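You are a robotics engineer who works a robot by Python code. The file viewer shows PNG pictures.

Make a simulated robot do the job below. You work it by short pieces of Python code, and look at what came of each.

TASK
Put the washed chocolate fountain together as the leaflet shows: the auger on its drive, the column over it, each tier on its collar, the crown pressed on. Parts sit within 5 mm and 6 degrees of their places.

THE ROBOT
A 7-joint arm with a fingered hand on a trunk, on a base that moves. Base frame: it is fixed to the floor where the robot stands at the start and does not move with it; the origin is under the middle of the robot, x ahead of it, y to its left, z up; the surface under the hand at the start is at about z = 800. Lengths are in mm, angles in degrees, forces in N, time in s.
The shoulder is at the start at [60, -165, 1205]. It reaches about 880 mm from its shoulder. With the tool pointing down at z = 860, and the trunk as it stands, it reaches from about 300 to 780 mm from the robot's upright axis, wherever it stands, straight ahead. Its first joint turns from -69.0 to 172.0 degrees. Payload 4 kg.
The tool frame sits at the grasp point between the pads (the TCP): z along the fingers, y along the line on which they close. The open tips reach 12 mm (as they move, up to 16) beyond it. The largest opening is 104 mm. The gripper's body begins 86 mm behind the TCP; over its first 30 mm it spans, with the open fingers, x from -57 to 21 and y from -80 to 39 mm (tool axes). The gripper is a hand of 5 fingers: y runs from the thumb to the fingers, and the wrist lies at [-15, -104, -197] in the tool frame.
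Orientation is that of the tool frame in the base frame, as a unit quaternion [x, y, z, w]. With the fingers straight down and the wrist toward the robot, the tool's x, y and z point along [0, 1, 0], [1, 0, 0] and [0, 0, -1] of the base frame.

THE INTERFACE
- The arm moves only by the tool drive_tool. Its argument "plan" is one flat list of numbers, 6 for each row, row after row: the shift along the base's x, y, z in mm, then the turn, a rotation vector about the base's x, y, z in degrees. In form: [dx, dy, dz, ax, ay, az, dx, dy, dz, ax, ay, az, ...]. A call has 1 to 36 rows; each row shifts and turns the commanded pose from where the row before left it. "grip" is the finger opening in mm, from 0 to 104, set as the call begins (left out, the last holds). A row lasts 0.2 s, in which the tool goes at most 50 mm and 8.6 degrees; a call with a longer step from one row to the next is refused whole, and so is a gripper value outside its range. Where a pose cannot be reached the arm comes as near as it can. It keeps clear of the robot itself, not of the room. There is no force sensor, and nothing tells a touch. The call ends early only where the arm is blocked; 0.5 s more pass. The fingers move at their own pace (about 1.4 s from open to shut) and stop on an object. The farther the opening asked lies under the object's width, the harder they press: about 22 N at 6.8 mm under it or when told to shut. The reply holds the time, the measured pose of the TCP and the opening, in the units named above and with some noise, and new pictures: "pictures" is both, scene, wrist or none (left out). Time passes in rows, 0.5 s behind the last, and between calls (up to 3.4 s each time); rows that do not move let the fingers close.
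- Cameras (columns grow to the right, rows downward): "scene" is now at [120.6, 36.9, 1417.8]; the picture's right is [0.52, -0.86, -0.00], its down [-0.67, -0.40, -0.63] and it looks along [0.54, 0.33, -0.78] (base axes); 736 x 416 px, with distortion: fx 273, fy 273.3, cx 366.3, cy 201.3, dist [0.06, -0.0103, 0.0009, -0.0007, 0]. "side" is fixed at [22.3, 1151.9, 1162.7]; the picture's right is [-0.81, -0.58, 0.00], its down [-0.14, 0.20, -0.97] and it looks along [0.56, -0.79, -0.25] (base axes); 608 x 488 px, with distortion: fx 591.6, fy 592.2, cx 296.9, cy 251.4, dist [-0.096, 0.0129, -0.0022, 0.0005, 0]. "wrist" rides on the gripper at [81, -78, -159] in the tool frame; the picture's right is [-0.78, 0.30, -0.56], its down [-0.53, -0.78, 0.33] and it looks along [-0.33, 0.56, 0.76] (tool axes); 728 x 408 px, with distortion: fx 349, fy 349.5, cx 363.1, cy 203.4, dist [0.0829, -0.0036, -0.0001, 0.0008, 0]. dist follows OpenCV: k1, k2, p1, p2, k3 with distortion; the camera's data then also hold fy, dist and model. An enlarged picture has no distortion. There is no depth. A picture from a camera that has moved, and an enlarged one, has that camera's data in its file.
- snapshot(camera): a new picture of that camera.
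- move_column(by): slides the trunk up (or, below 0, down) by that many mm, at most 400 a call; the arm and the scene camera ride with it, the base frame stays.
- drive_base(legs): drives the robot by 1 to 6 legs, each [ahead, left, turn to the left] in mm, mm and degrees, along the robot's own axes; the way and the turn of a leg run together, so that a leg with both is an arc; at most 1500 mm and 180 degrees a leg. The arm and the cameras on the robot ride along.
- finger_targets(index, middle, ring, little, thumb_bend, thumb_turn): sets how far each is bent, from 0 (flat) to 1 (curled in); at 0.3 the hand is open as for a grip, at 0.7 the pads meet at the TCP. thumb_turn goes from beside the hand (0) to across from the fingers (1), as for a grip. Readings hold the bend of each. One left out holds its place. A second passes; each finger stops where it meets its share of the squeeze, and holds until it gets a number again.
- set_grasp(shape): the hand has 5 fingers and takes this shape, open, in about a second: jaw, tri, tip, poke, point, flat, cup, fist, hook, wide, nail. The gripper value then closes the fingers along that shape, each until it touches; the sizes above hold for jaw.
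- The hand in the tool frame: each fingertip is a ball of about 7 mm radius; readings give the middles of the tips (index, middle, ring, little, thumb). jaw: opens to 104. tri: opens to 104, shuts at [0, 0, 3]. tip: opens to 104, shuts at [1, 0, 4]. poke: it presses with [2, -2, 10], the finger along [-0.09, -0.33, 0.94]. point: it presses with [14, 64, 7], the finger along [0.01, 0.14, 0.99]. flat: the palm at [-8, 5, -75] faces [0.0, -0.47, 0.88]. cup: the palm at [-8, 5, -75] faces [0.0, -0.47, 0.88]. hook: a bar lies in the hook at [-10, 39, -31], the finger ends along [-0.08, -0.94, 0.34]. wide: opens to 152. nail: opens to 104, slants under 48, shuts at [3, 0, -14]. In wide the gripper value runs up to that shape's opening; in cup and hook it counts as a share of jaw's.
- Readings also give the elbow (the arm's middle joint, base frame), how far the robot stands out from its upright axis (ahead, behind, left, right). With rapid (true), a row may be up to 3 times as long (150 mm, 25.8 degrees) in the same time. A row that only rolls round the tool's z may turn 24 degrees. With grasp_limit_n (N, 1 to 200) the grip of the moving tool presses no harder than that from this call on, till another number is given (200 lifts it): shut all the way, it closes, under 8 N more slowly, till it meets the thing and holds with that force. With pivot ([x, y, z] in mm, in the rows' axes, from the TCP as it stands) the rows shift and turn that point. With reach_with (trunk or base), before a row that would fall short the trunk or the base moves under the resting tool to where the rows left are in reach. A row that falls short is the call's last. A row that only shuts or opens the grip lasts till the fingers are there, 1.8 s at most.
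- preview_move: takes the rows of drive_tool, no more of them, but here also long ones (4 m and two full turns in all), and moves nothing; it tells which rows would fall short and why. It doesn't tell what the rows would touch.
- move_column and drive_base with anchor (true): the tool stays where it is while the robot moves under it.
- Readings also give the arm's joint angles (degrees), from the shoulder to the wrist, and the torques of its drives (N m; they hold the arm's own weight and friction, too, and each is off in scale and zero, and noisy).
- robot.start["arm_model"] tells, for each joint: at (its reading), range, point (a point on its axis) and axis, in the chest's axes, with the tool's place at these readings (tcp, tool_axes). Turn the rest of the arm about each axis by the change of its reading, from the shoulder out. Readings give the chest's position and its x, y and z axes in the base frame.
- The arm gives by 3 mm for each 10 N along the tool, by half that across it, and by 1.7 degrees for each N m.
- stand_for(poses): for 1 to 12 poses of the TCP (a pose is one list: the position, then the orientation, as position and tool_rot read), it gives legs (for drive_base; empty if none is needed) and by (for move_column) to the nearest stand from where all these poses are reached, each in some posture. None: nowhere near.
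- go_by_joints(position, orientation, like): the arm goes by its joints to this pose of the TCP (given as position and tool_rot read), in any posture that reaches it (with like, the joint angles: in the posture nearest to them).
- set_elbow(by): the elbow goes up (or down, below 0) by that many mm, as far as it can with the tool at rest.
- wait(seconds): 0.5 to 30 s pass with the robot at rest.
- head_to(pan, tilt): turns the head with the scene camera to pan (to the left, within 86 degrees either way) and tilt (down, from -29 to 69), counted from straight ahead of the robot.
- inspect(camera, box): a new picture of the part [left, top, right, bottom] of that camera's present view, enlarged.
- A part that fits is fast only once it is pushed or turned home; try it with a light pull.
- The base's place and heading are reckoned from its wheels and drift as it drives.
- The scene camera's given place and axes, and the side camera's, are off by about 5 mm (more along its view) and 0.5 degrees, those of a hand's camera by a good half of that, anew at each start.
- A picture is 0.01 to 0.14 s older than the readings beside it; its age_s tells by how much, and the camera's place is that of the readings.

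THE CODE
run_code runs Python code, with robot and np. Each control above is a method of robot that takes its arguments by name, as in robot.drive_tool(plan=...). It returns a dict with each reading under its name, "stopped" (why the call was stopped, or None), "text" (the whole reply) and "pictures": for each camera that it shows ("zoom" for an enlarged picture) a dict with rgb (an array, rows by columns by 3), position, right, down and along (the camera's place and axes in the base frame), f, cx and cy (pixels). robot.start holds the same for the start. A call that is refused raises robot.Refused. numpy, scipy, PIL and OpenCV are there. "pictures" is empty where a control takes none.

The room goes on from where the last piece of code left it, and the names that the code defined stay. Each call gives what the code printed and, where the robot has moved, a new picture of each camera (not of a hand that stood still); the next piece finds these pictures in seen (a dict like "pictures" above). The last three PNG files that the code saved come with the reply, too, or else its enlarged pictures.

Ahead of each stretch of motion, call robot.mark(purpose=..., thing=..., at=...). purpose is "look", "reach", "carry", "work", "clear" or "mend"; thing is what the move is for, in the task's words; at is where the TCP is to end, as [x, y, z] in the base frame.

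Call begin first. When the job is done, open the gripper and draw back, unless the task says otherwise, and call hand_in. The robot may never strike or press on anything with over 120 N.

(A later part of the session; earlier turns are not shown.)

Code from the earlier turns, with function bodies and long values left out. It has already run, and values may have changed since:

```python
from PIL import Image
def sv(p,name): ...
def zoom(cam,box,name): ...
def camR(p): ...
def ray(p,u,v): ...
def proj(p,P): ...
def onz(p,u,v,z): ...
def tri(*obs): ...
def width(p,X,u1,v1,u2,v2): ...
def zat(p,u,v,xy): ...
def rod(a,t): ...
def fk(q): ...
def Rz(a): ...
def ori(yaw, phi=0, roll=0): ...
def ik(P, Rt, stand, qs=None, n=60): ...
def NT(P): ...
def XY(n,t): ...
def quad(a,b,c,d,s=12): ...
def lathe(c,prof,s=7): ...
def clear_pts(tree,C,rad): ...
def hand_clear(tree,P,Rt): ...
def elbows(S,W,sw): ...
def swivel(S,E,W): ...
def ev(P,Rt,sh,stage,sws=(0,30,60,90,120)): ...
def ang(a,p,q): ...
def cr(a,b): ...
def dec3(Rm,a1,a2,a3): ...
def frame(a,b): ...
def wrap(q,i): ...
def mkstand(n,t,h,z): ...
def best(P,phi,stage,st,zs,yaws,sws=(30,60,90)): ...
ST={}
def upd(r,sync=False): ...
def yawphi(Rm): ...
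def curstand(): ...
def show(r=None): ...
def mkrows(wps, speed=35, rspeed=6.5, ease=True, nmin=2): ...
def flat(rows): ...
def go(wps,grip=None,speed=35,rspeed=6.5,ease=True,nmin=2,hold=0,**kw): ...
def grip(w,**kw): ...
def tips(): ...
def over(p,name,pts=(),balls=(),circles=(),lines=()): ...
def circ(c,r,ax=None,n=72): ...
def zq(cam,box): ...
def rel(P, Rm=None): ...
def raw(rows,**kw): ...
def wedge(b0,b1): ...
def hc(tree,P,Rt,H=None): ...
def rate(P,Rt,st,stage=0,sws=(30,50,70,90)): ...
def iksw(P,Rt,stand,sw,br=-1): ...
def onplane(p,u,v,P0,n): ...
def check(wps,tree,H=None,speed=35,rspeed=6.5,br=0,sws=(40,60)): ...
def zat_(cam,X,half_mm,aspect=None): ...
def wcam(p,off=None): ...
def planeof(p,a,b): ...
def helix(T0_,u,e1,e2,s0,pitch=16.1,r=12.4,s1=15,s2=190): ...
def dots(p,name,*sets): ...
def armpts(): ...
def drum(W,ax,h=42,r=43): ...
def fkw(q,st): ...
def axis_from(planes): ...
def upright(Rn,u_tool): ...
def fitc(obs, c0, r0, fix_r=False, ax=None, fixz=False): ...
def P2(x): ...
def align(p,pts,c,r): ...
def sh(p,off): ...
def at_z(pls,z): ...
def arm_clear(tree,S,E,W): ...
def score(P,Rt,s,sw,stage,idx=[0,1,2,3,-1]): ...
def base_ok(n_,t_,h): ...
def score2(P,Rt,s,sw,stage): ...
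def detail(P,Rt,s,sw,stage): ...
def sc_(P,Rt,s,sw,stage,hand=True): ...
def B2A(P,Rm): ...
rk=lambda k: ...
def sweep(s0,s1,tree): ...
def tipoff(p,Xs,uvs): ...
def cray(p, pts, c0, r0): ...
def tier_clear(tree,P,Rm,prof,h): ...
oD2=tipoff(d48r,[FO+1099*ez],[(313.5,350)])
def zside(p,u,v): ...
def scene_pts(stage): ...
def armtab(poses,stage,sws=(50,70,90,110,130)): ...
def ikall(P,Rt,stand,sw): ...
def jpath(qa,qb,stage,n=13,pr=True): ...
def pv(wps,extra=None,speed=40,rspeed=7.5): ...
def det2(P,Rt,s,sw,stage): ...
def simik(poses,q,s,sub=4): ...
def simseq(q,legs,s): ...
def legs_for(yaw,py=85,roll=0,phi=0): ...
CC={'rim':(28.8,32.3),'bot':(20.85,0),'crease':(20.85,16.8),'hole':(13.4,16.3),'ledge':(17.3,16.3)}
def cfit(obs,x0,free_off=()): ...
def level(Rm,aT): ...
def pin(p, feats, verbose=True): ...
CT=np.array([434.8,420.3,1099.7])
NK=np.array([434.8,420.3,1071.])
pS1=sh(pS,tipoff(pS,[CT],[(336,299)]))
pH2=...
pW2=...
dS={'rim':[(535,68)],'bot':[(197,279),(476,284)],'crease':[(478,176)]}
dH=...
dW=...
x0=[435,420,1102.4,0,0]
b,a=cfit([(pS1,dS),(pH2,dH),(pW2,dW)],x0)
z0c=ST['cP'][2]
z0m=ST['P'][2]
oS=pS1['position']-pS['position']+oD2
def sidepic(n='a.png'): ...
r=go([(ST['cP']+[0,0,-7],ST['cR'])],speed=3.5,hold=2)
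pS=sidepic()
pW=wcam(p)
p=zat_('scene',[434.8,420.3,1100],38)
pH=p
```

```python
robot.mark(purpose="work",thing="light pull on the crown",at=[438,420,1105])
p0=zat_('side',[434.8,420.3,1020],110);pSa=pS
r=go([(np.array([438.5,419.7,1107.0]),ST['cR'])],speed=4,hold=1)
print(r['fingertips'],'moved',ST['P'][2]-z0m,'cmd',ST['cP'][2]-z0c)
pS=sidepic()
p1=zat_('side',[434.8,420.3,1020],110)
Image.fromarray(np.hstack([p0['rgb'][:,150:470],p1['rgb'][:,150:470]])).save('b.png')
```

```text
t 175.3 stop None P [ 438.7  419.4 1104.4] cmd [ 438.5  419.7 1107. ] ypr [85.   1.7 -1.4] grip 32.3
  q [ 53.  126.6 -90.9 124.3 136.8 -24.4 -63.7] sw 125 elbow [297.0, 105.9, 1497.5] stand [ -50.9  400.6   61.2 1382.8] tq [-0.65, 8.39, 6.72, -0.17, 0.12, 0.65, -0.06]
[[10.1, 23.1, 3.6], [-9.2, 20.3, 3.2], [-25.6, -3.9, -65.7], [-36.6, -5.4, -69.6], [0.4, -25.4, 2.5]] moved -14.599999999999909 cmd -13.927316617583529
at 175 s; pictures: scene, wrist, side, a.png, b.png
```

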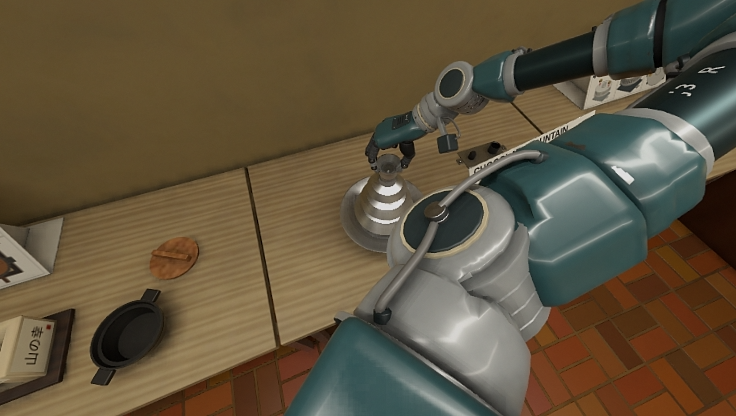

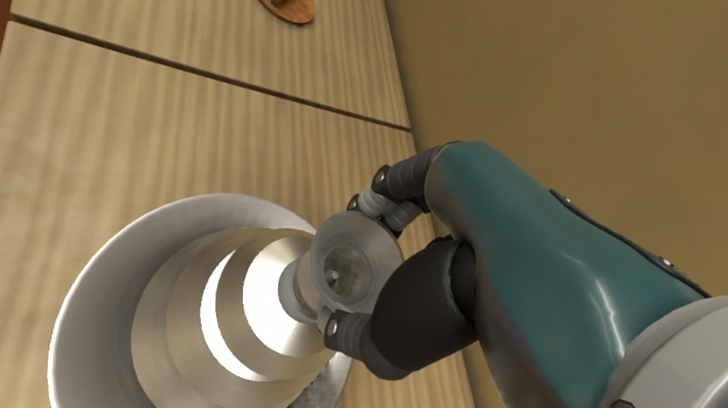

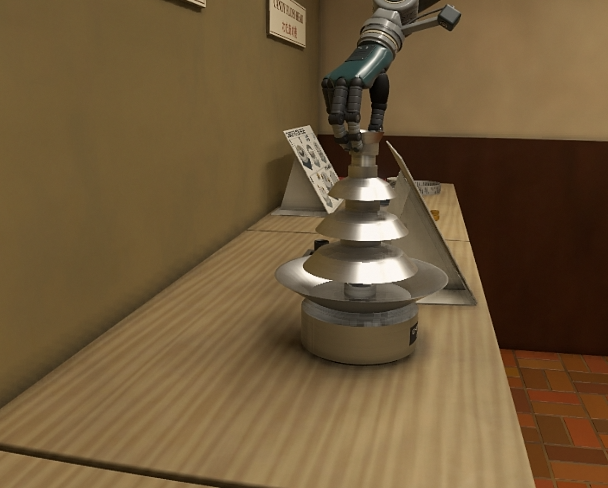

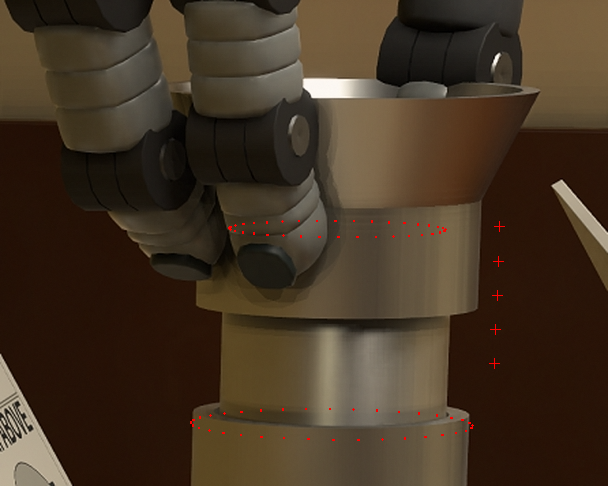

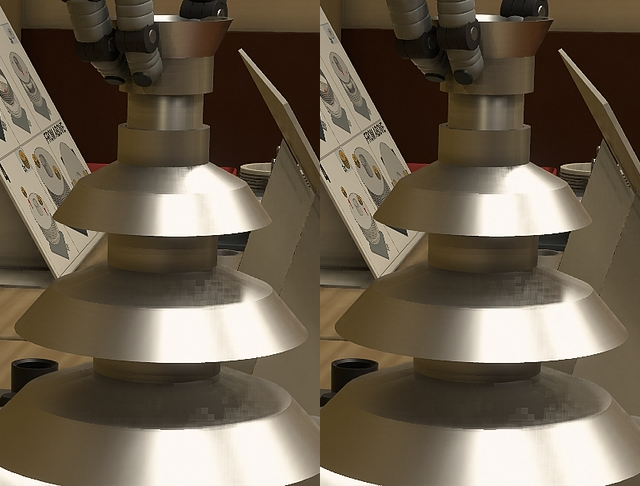

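```python
r=go([(np.array([438.5,419.7,1109.5]),ST['cR'])],speed=4,hold=1)
print(r['fingertips'],'moved',ST['P'][2]-z0m,'cmd',ST['cP'][2]-z0c)
pS=sidepic()
p1=zat_('side',[434.8,420.3,1020],110)
Image.fromarray(np.hstack([p0['rgb'][:,150:470],p1['rgb'][:,150:470]])).save('b.png')
```

```text
t 176.1 stop None P [ 439.1  420.1 1105.9] cmd [ 438.5  419.7 1109.5] ypr [85.1  1.8 -1.2] grip 31.7
  q [ 52.9 126.8 -90.5 124.4 136.7 -24.7 -63.4] sw 125 elbow [294.1, 105.9, 1499.6] stand [ -50.4  400.6   61.2 1382.9] tq [1.3, 8.66, 7.89, -0.11, 0.52, 0.79, -0.06]
[[10.1, 23.1, 3.6], [-9.2, 20.3, 3.2], [-25.6, -3.9, -65.7], [-36.6, -5.4, -69.6], [0.4, -25.4, 2.5]] moved -13.099999999999909 cmd -11.427316617583529
at 176 s; pictures: scene, wrist, side, a.png, b.png
```

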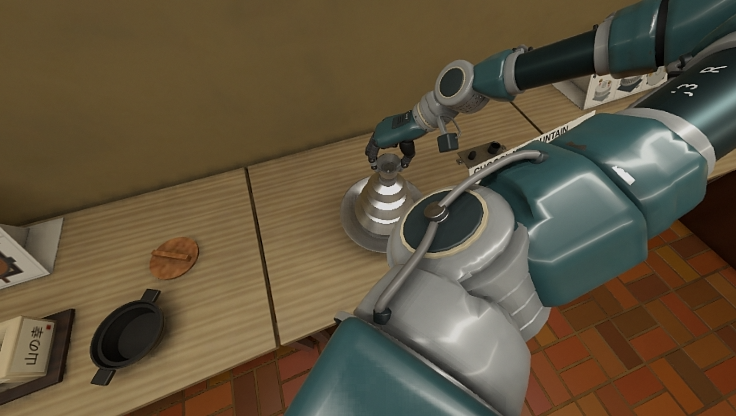

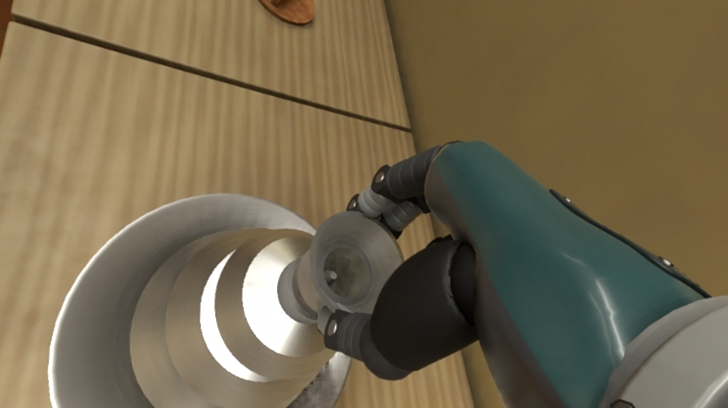

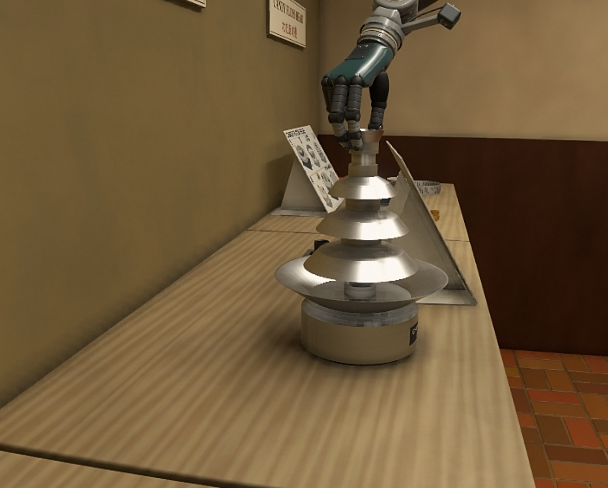

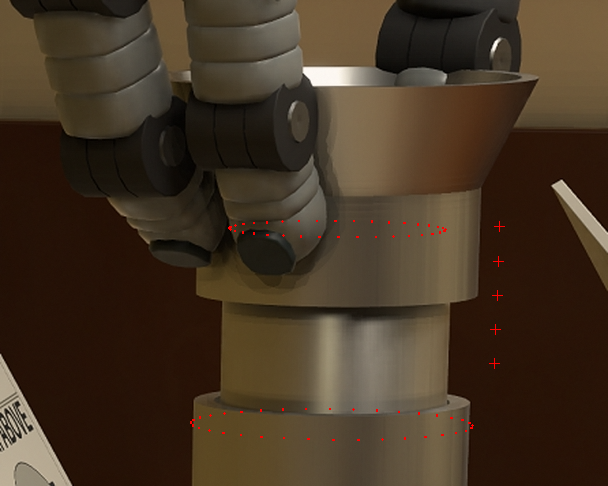

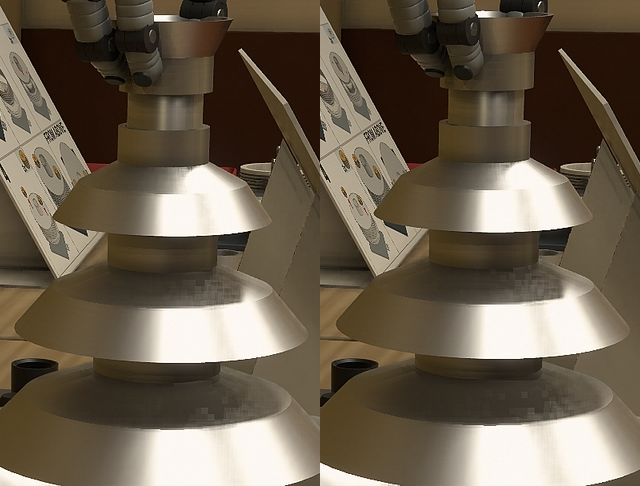

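```python
robot.mark(purpose="work",thing="seat the column again after the light pull",at=[438,420,1103])
r=go([(np.array([438.5,419.7,1101.5]),ST['cR'])],speed=4,hold=1)
print(r['fingertips'])
pS=sidepic()
p1=zat_('side',[434.8,420.3,1020],110)
Image.fromarray(np.hstack([p0['rgb'][:,150:470],p1['rgb'][:,150:470]])).save('b.png')
s=curstand();q=np.array(ST['r']['joint angles'])
for end,Re in (([400,340,1250.],ori(80)),([420,350,1260.],ori(80)),([380,380,1250.],ori(75)),([440,360,1250.],ori(75))):
    w=[(ST['cP']+[0,0,55],ST['cR']),(np.array(end),Re)]
    print(end,pv(w),simseq(q,[('out',w,5)],s))
```

```text
t 177.4 stop None P [ 438.1  419.3 1103.4] cmd [ 438.5  419.7 1101.5] ypr [85.   1.4 -1.4] grip 31.8
  q [ 53.4 126.3 -91.4 123.9 136.7 -24.4 -63.8] sw 125 elbow [296.4, 107.4, 1491.6] stand [ -52.4  399.9   61.2 1383.9] tq [-1.52, 6.0, 4.65, -0.15, -0.31, 0.23, -0.26]
[[10.1, 23.1, 3.6], [-9.2, 20.3, 3.2], [-25.6, -3.9, -65.7], [-36.6, -5.4, -69.6], [0.4, -25.4, 2.5]]
[400, 340, 1250.0] (7, 'every row is in reach') (['out sw115 q2=155 j2:-8 a183'], array([ 59.1, 155.1, -76.9, 129.5, 145.5, -49.3, -61.9]))
[420, 350, 1260.0] (7, 'every row is in reach') (['out sw115 q2=151 j2:-4 a183'], array([ 57.5, 151.7, -73.8, 126.4, 146. , -49.7, -59.8]))
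[380, 380, 1250.0] (7, 'every row is in reach') (['out sw119 q2=156 j2:-9 a182'], array([ 54.1, 156.3, -72.8, 137.7, 144.6, -39. , -51.6]))
[440, 360, 1250.0] (7, 'every row is in reach') (['out sw118 q2=149 j2:-2 a183'], array([ 54.3, 149. , -74. , 125.6, 144.9, -43.6, -55.2]))
at 177 s; pictures: scene, wrist, side, a.png, b.png
```

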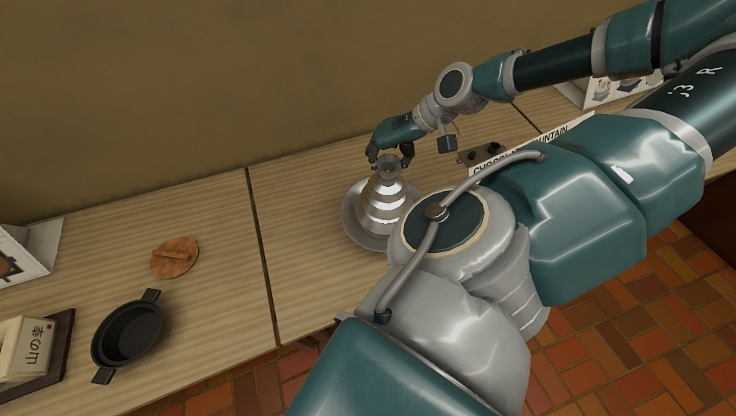

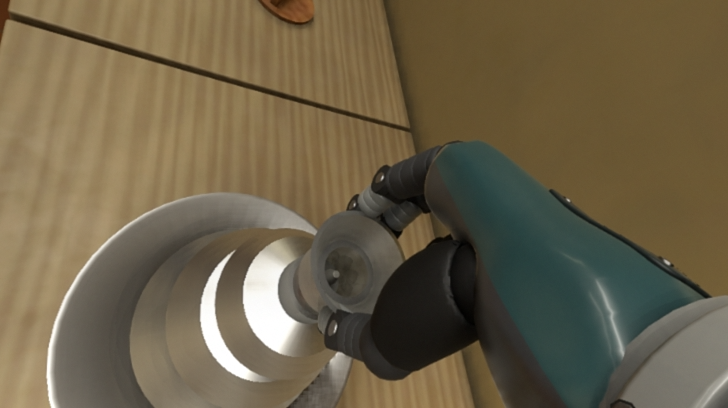

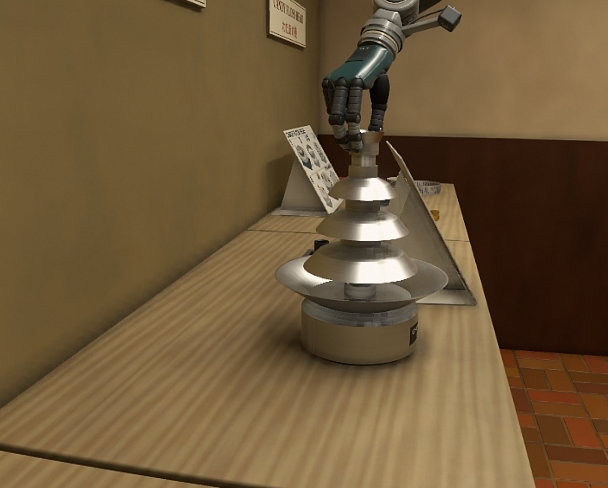

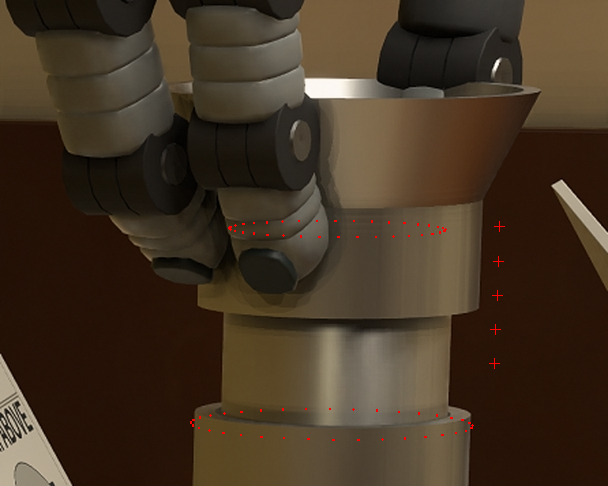

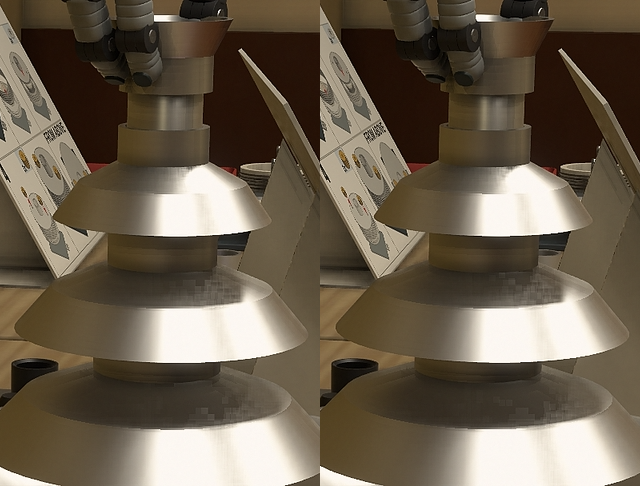

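```python
robot.mark(purpose="clear",thing="crown",at=[445,380,1245])
r=grip(88)
w=[(ST['cP']+[0,0,60],ST['cR']),(np.array([445,380,1247.]),ori(80))]
print(pv(w))
r=go(w,speed=30,hold=1)
p=zat_('side',[434.8,420.3,965],175);qq=sh(p,oS)
over(qq,'a.png',lines=[([434.8,420.3,800],[434.8,420.3,1130])])
p=zat_('scene',[434.8,420.3,1000],150);sv(p,'b.png')
pS=sidepic('c.png')
```

```text
t 179.1 stop None P [ 438.7  420.2 1100.2] cmd [ 438.5  419.7 1101.5] ypr [85.1  1.7 -1.2] grip 85.8
  q [ 53.3 125.9 -91.8 123.9 136.5 -24.  -63.9] sw 125 elbow [296.8, 107.4, 1495.0] stand [ -51.   398.7   61.2 1384.3] tq [-0.27, 7.47, 6.15, -0.71, 0.09, 0.64, -0.1]
  tips [[8.8, 51.7, 3.8], [-9.5, 51.6, 3.2], [-25.0, -7.6, -56.4], [-35.9, -8.4, -61.8], [-0.9, -51.8, 3.2]] [0.36, 0.36, 0.95, 0.96, 0.38, 0.98]
(6, 'every row is in reach')
t 181.8 stop None P [ 444.7  379.1 1244.4] cmd [ 445.  380. 1247.] ypr [80.  -0.1 -0. ] grip 85.9
  q [ 64.4 142.4 -73.2 125.2 133.1 -50.3 -46.6] sw 107 elbow [200.2, 66.3, 1499.9] stand [ -52.5  399.    61.2 1383. ] tq [-3.86, 4.24, 7.28, -2.09, 0.18, 0.85, -0.04]
at 182 s; pictures: scene, wrist, side, a.png, b.png, c.png
```

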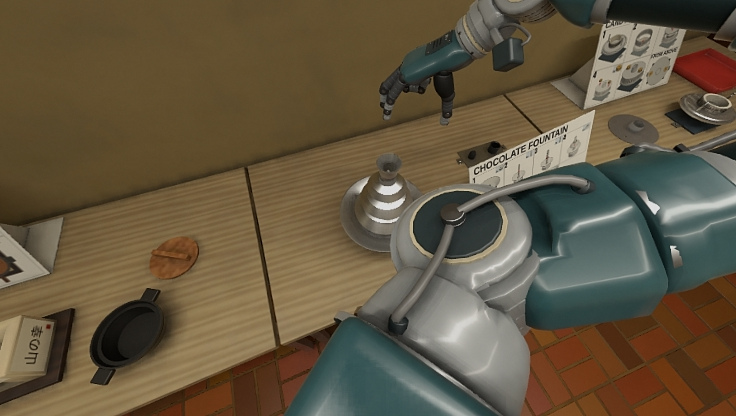

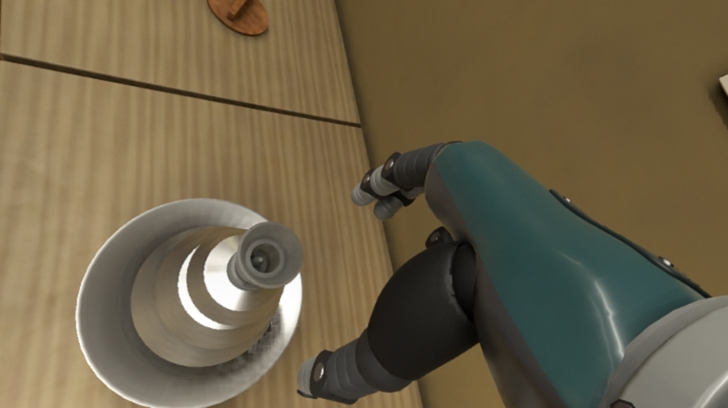

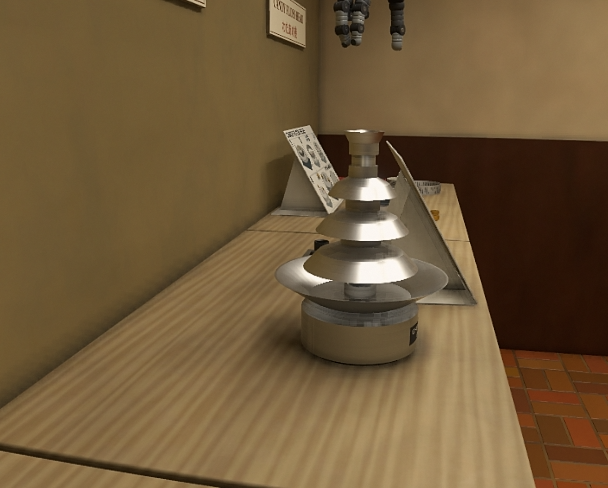

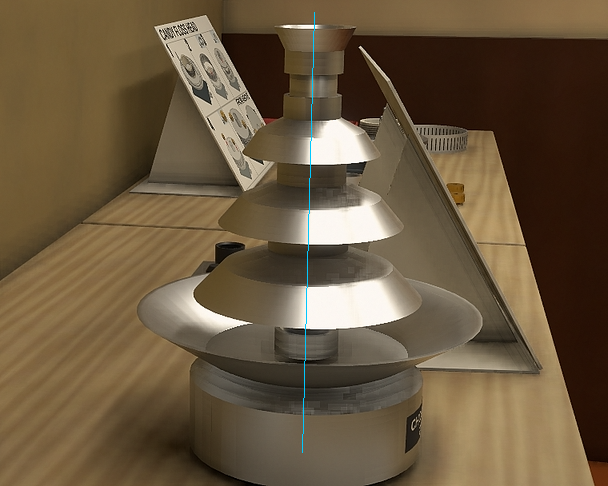

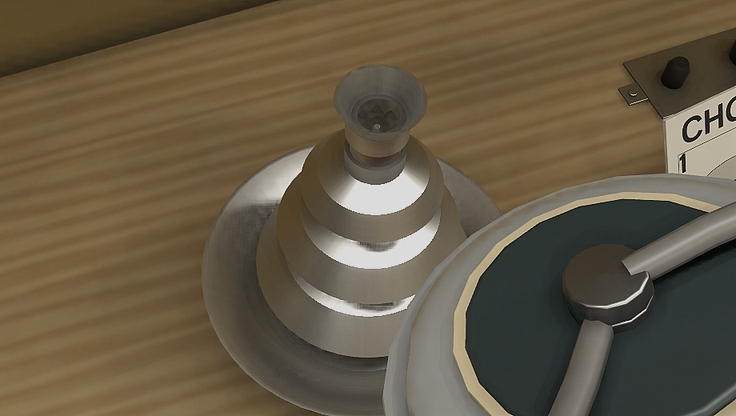

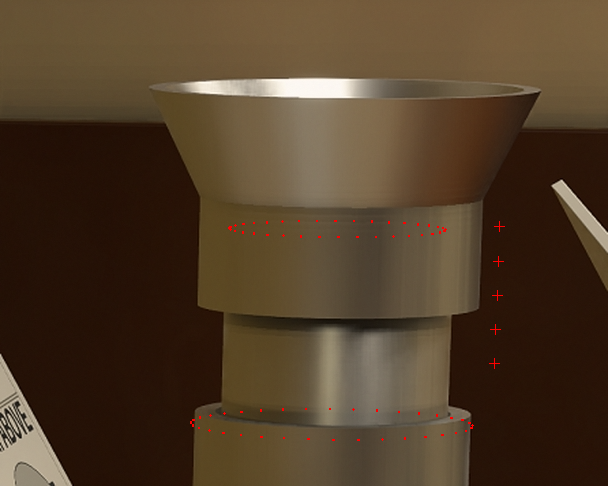

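```python
p=zat_('side',[434.8,420.3,895],45);sv(p,'a.png')
p=zq('scene',[465,105,600,195]);sv(p,'b.png')
now=robot.snapshot(camera='side')['pictures']['side']['rgb'];st=robot.start['pictures']['side']['rgb']
Image.fromarray(np.hstack([st[100:400,180:500],now[100:400,180:500]])).resize((1280,600),Image.LANCZOS).save('c.png')
```

```text
at 182 s; pictures: a.png, b.png, c.png
```

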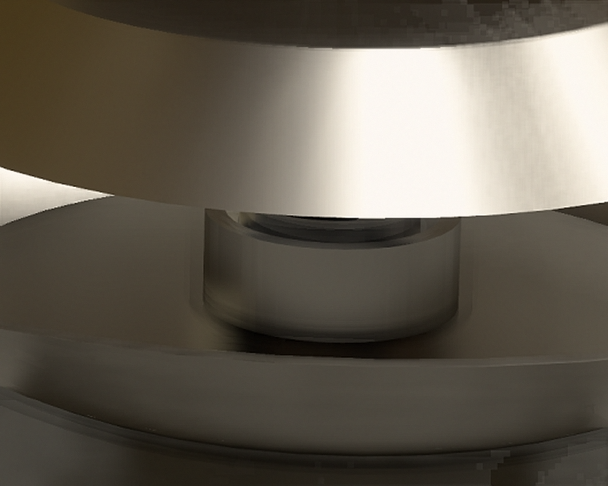

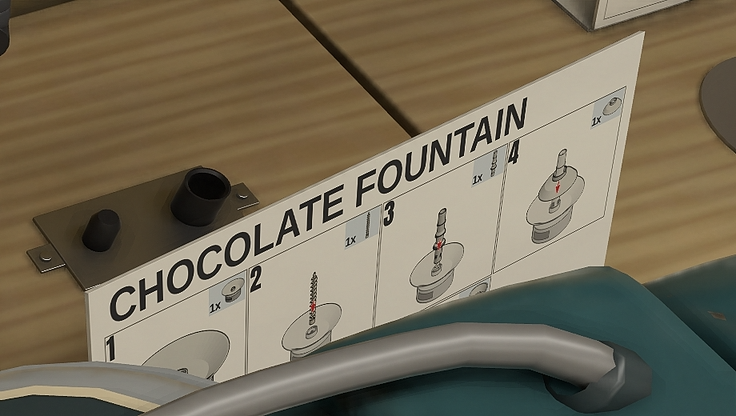

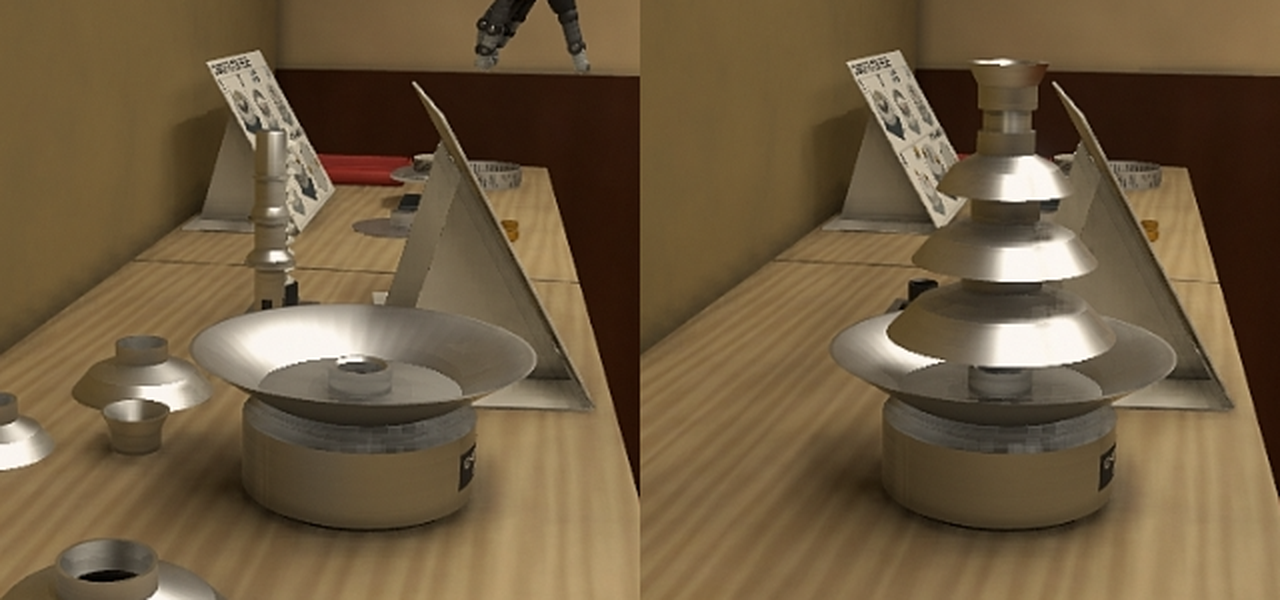

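Request:
hand_in()

```text
Handed in.
```

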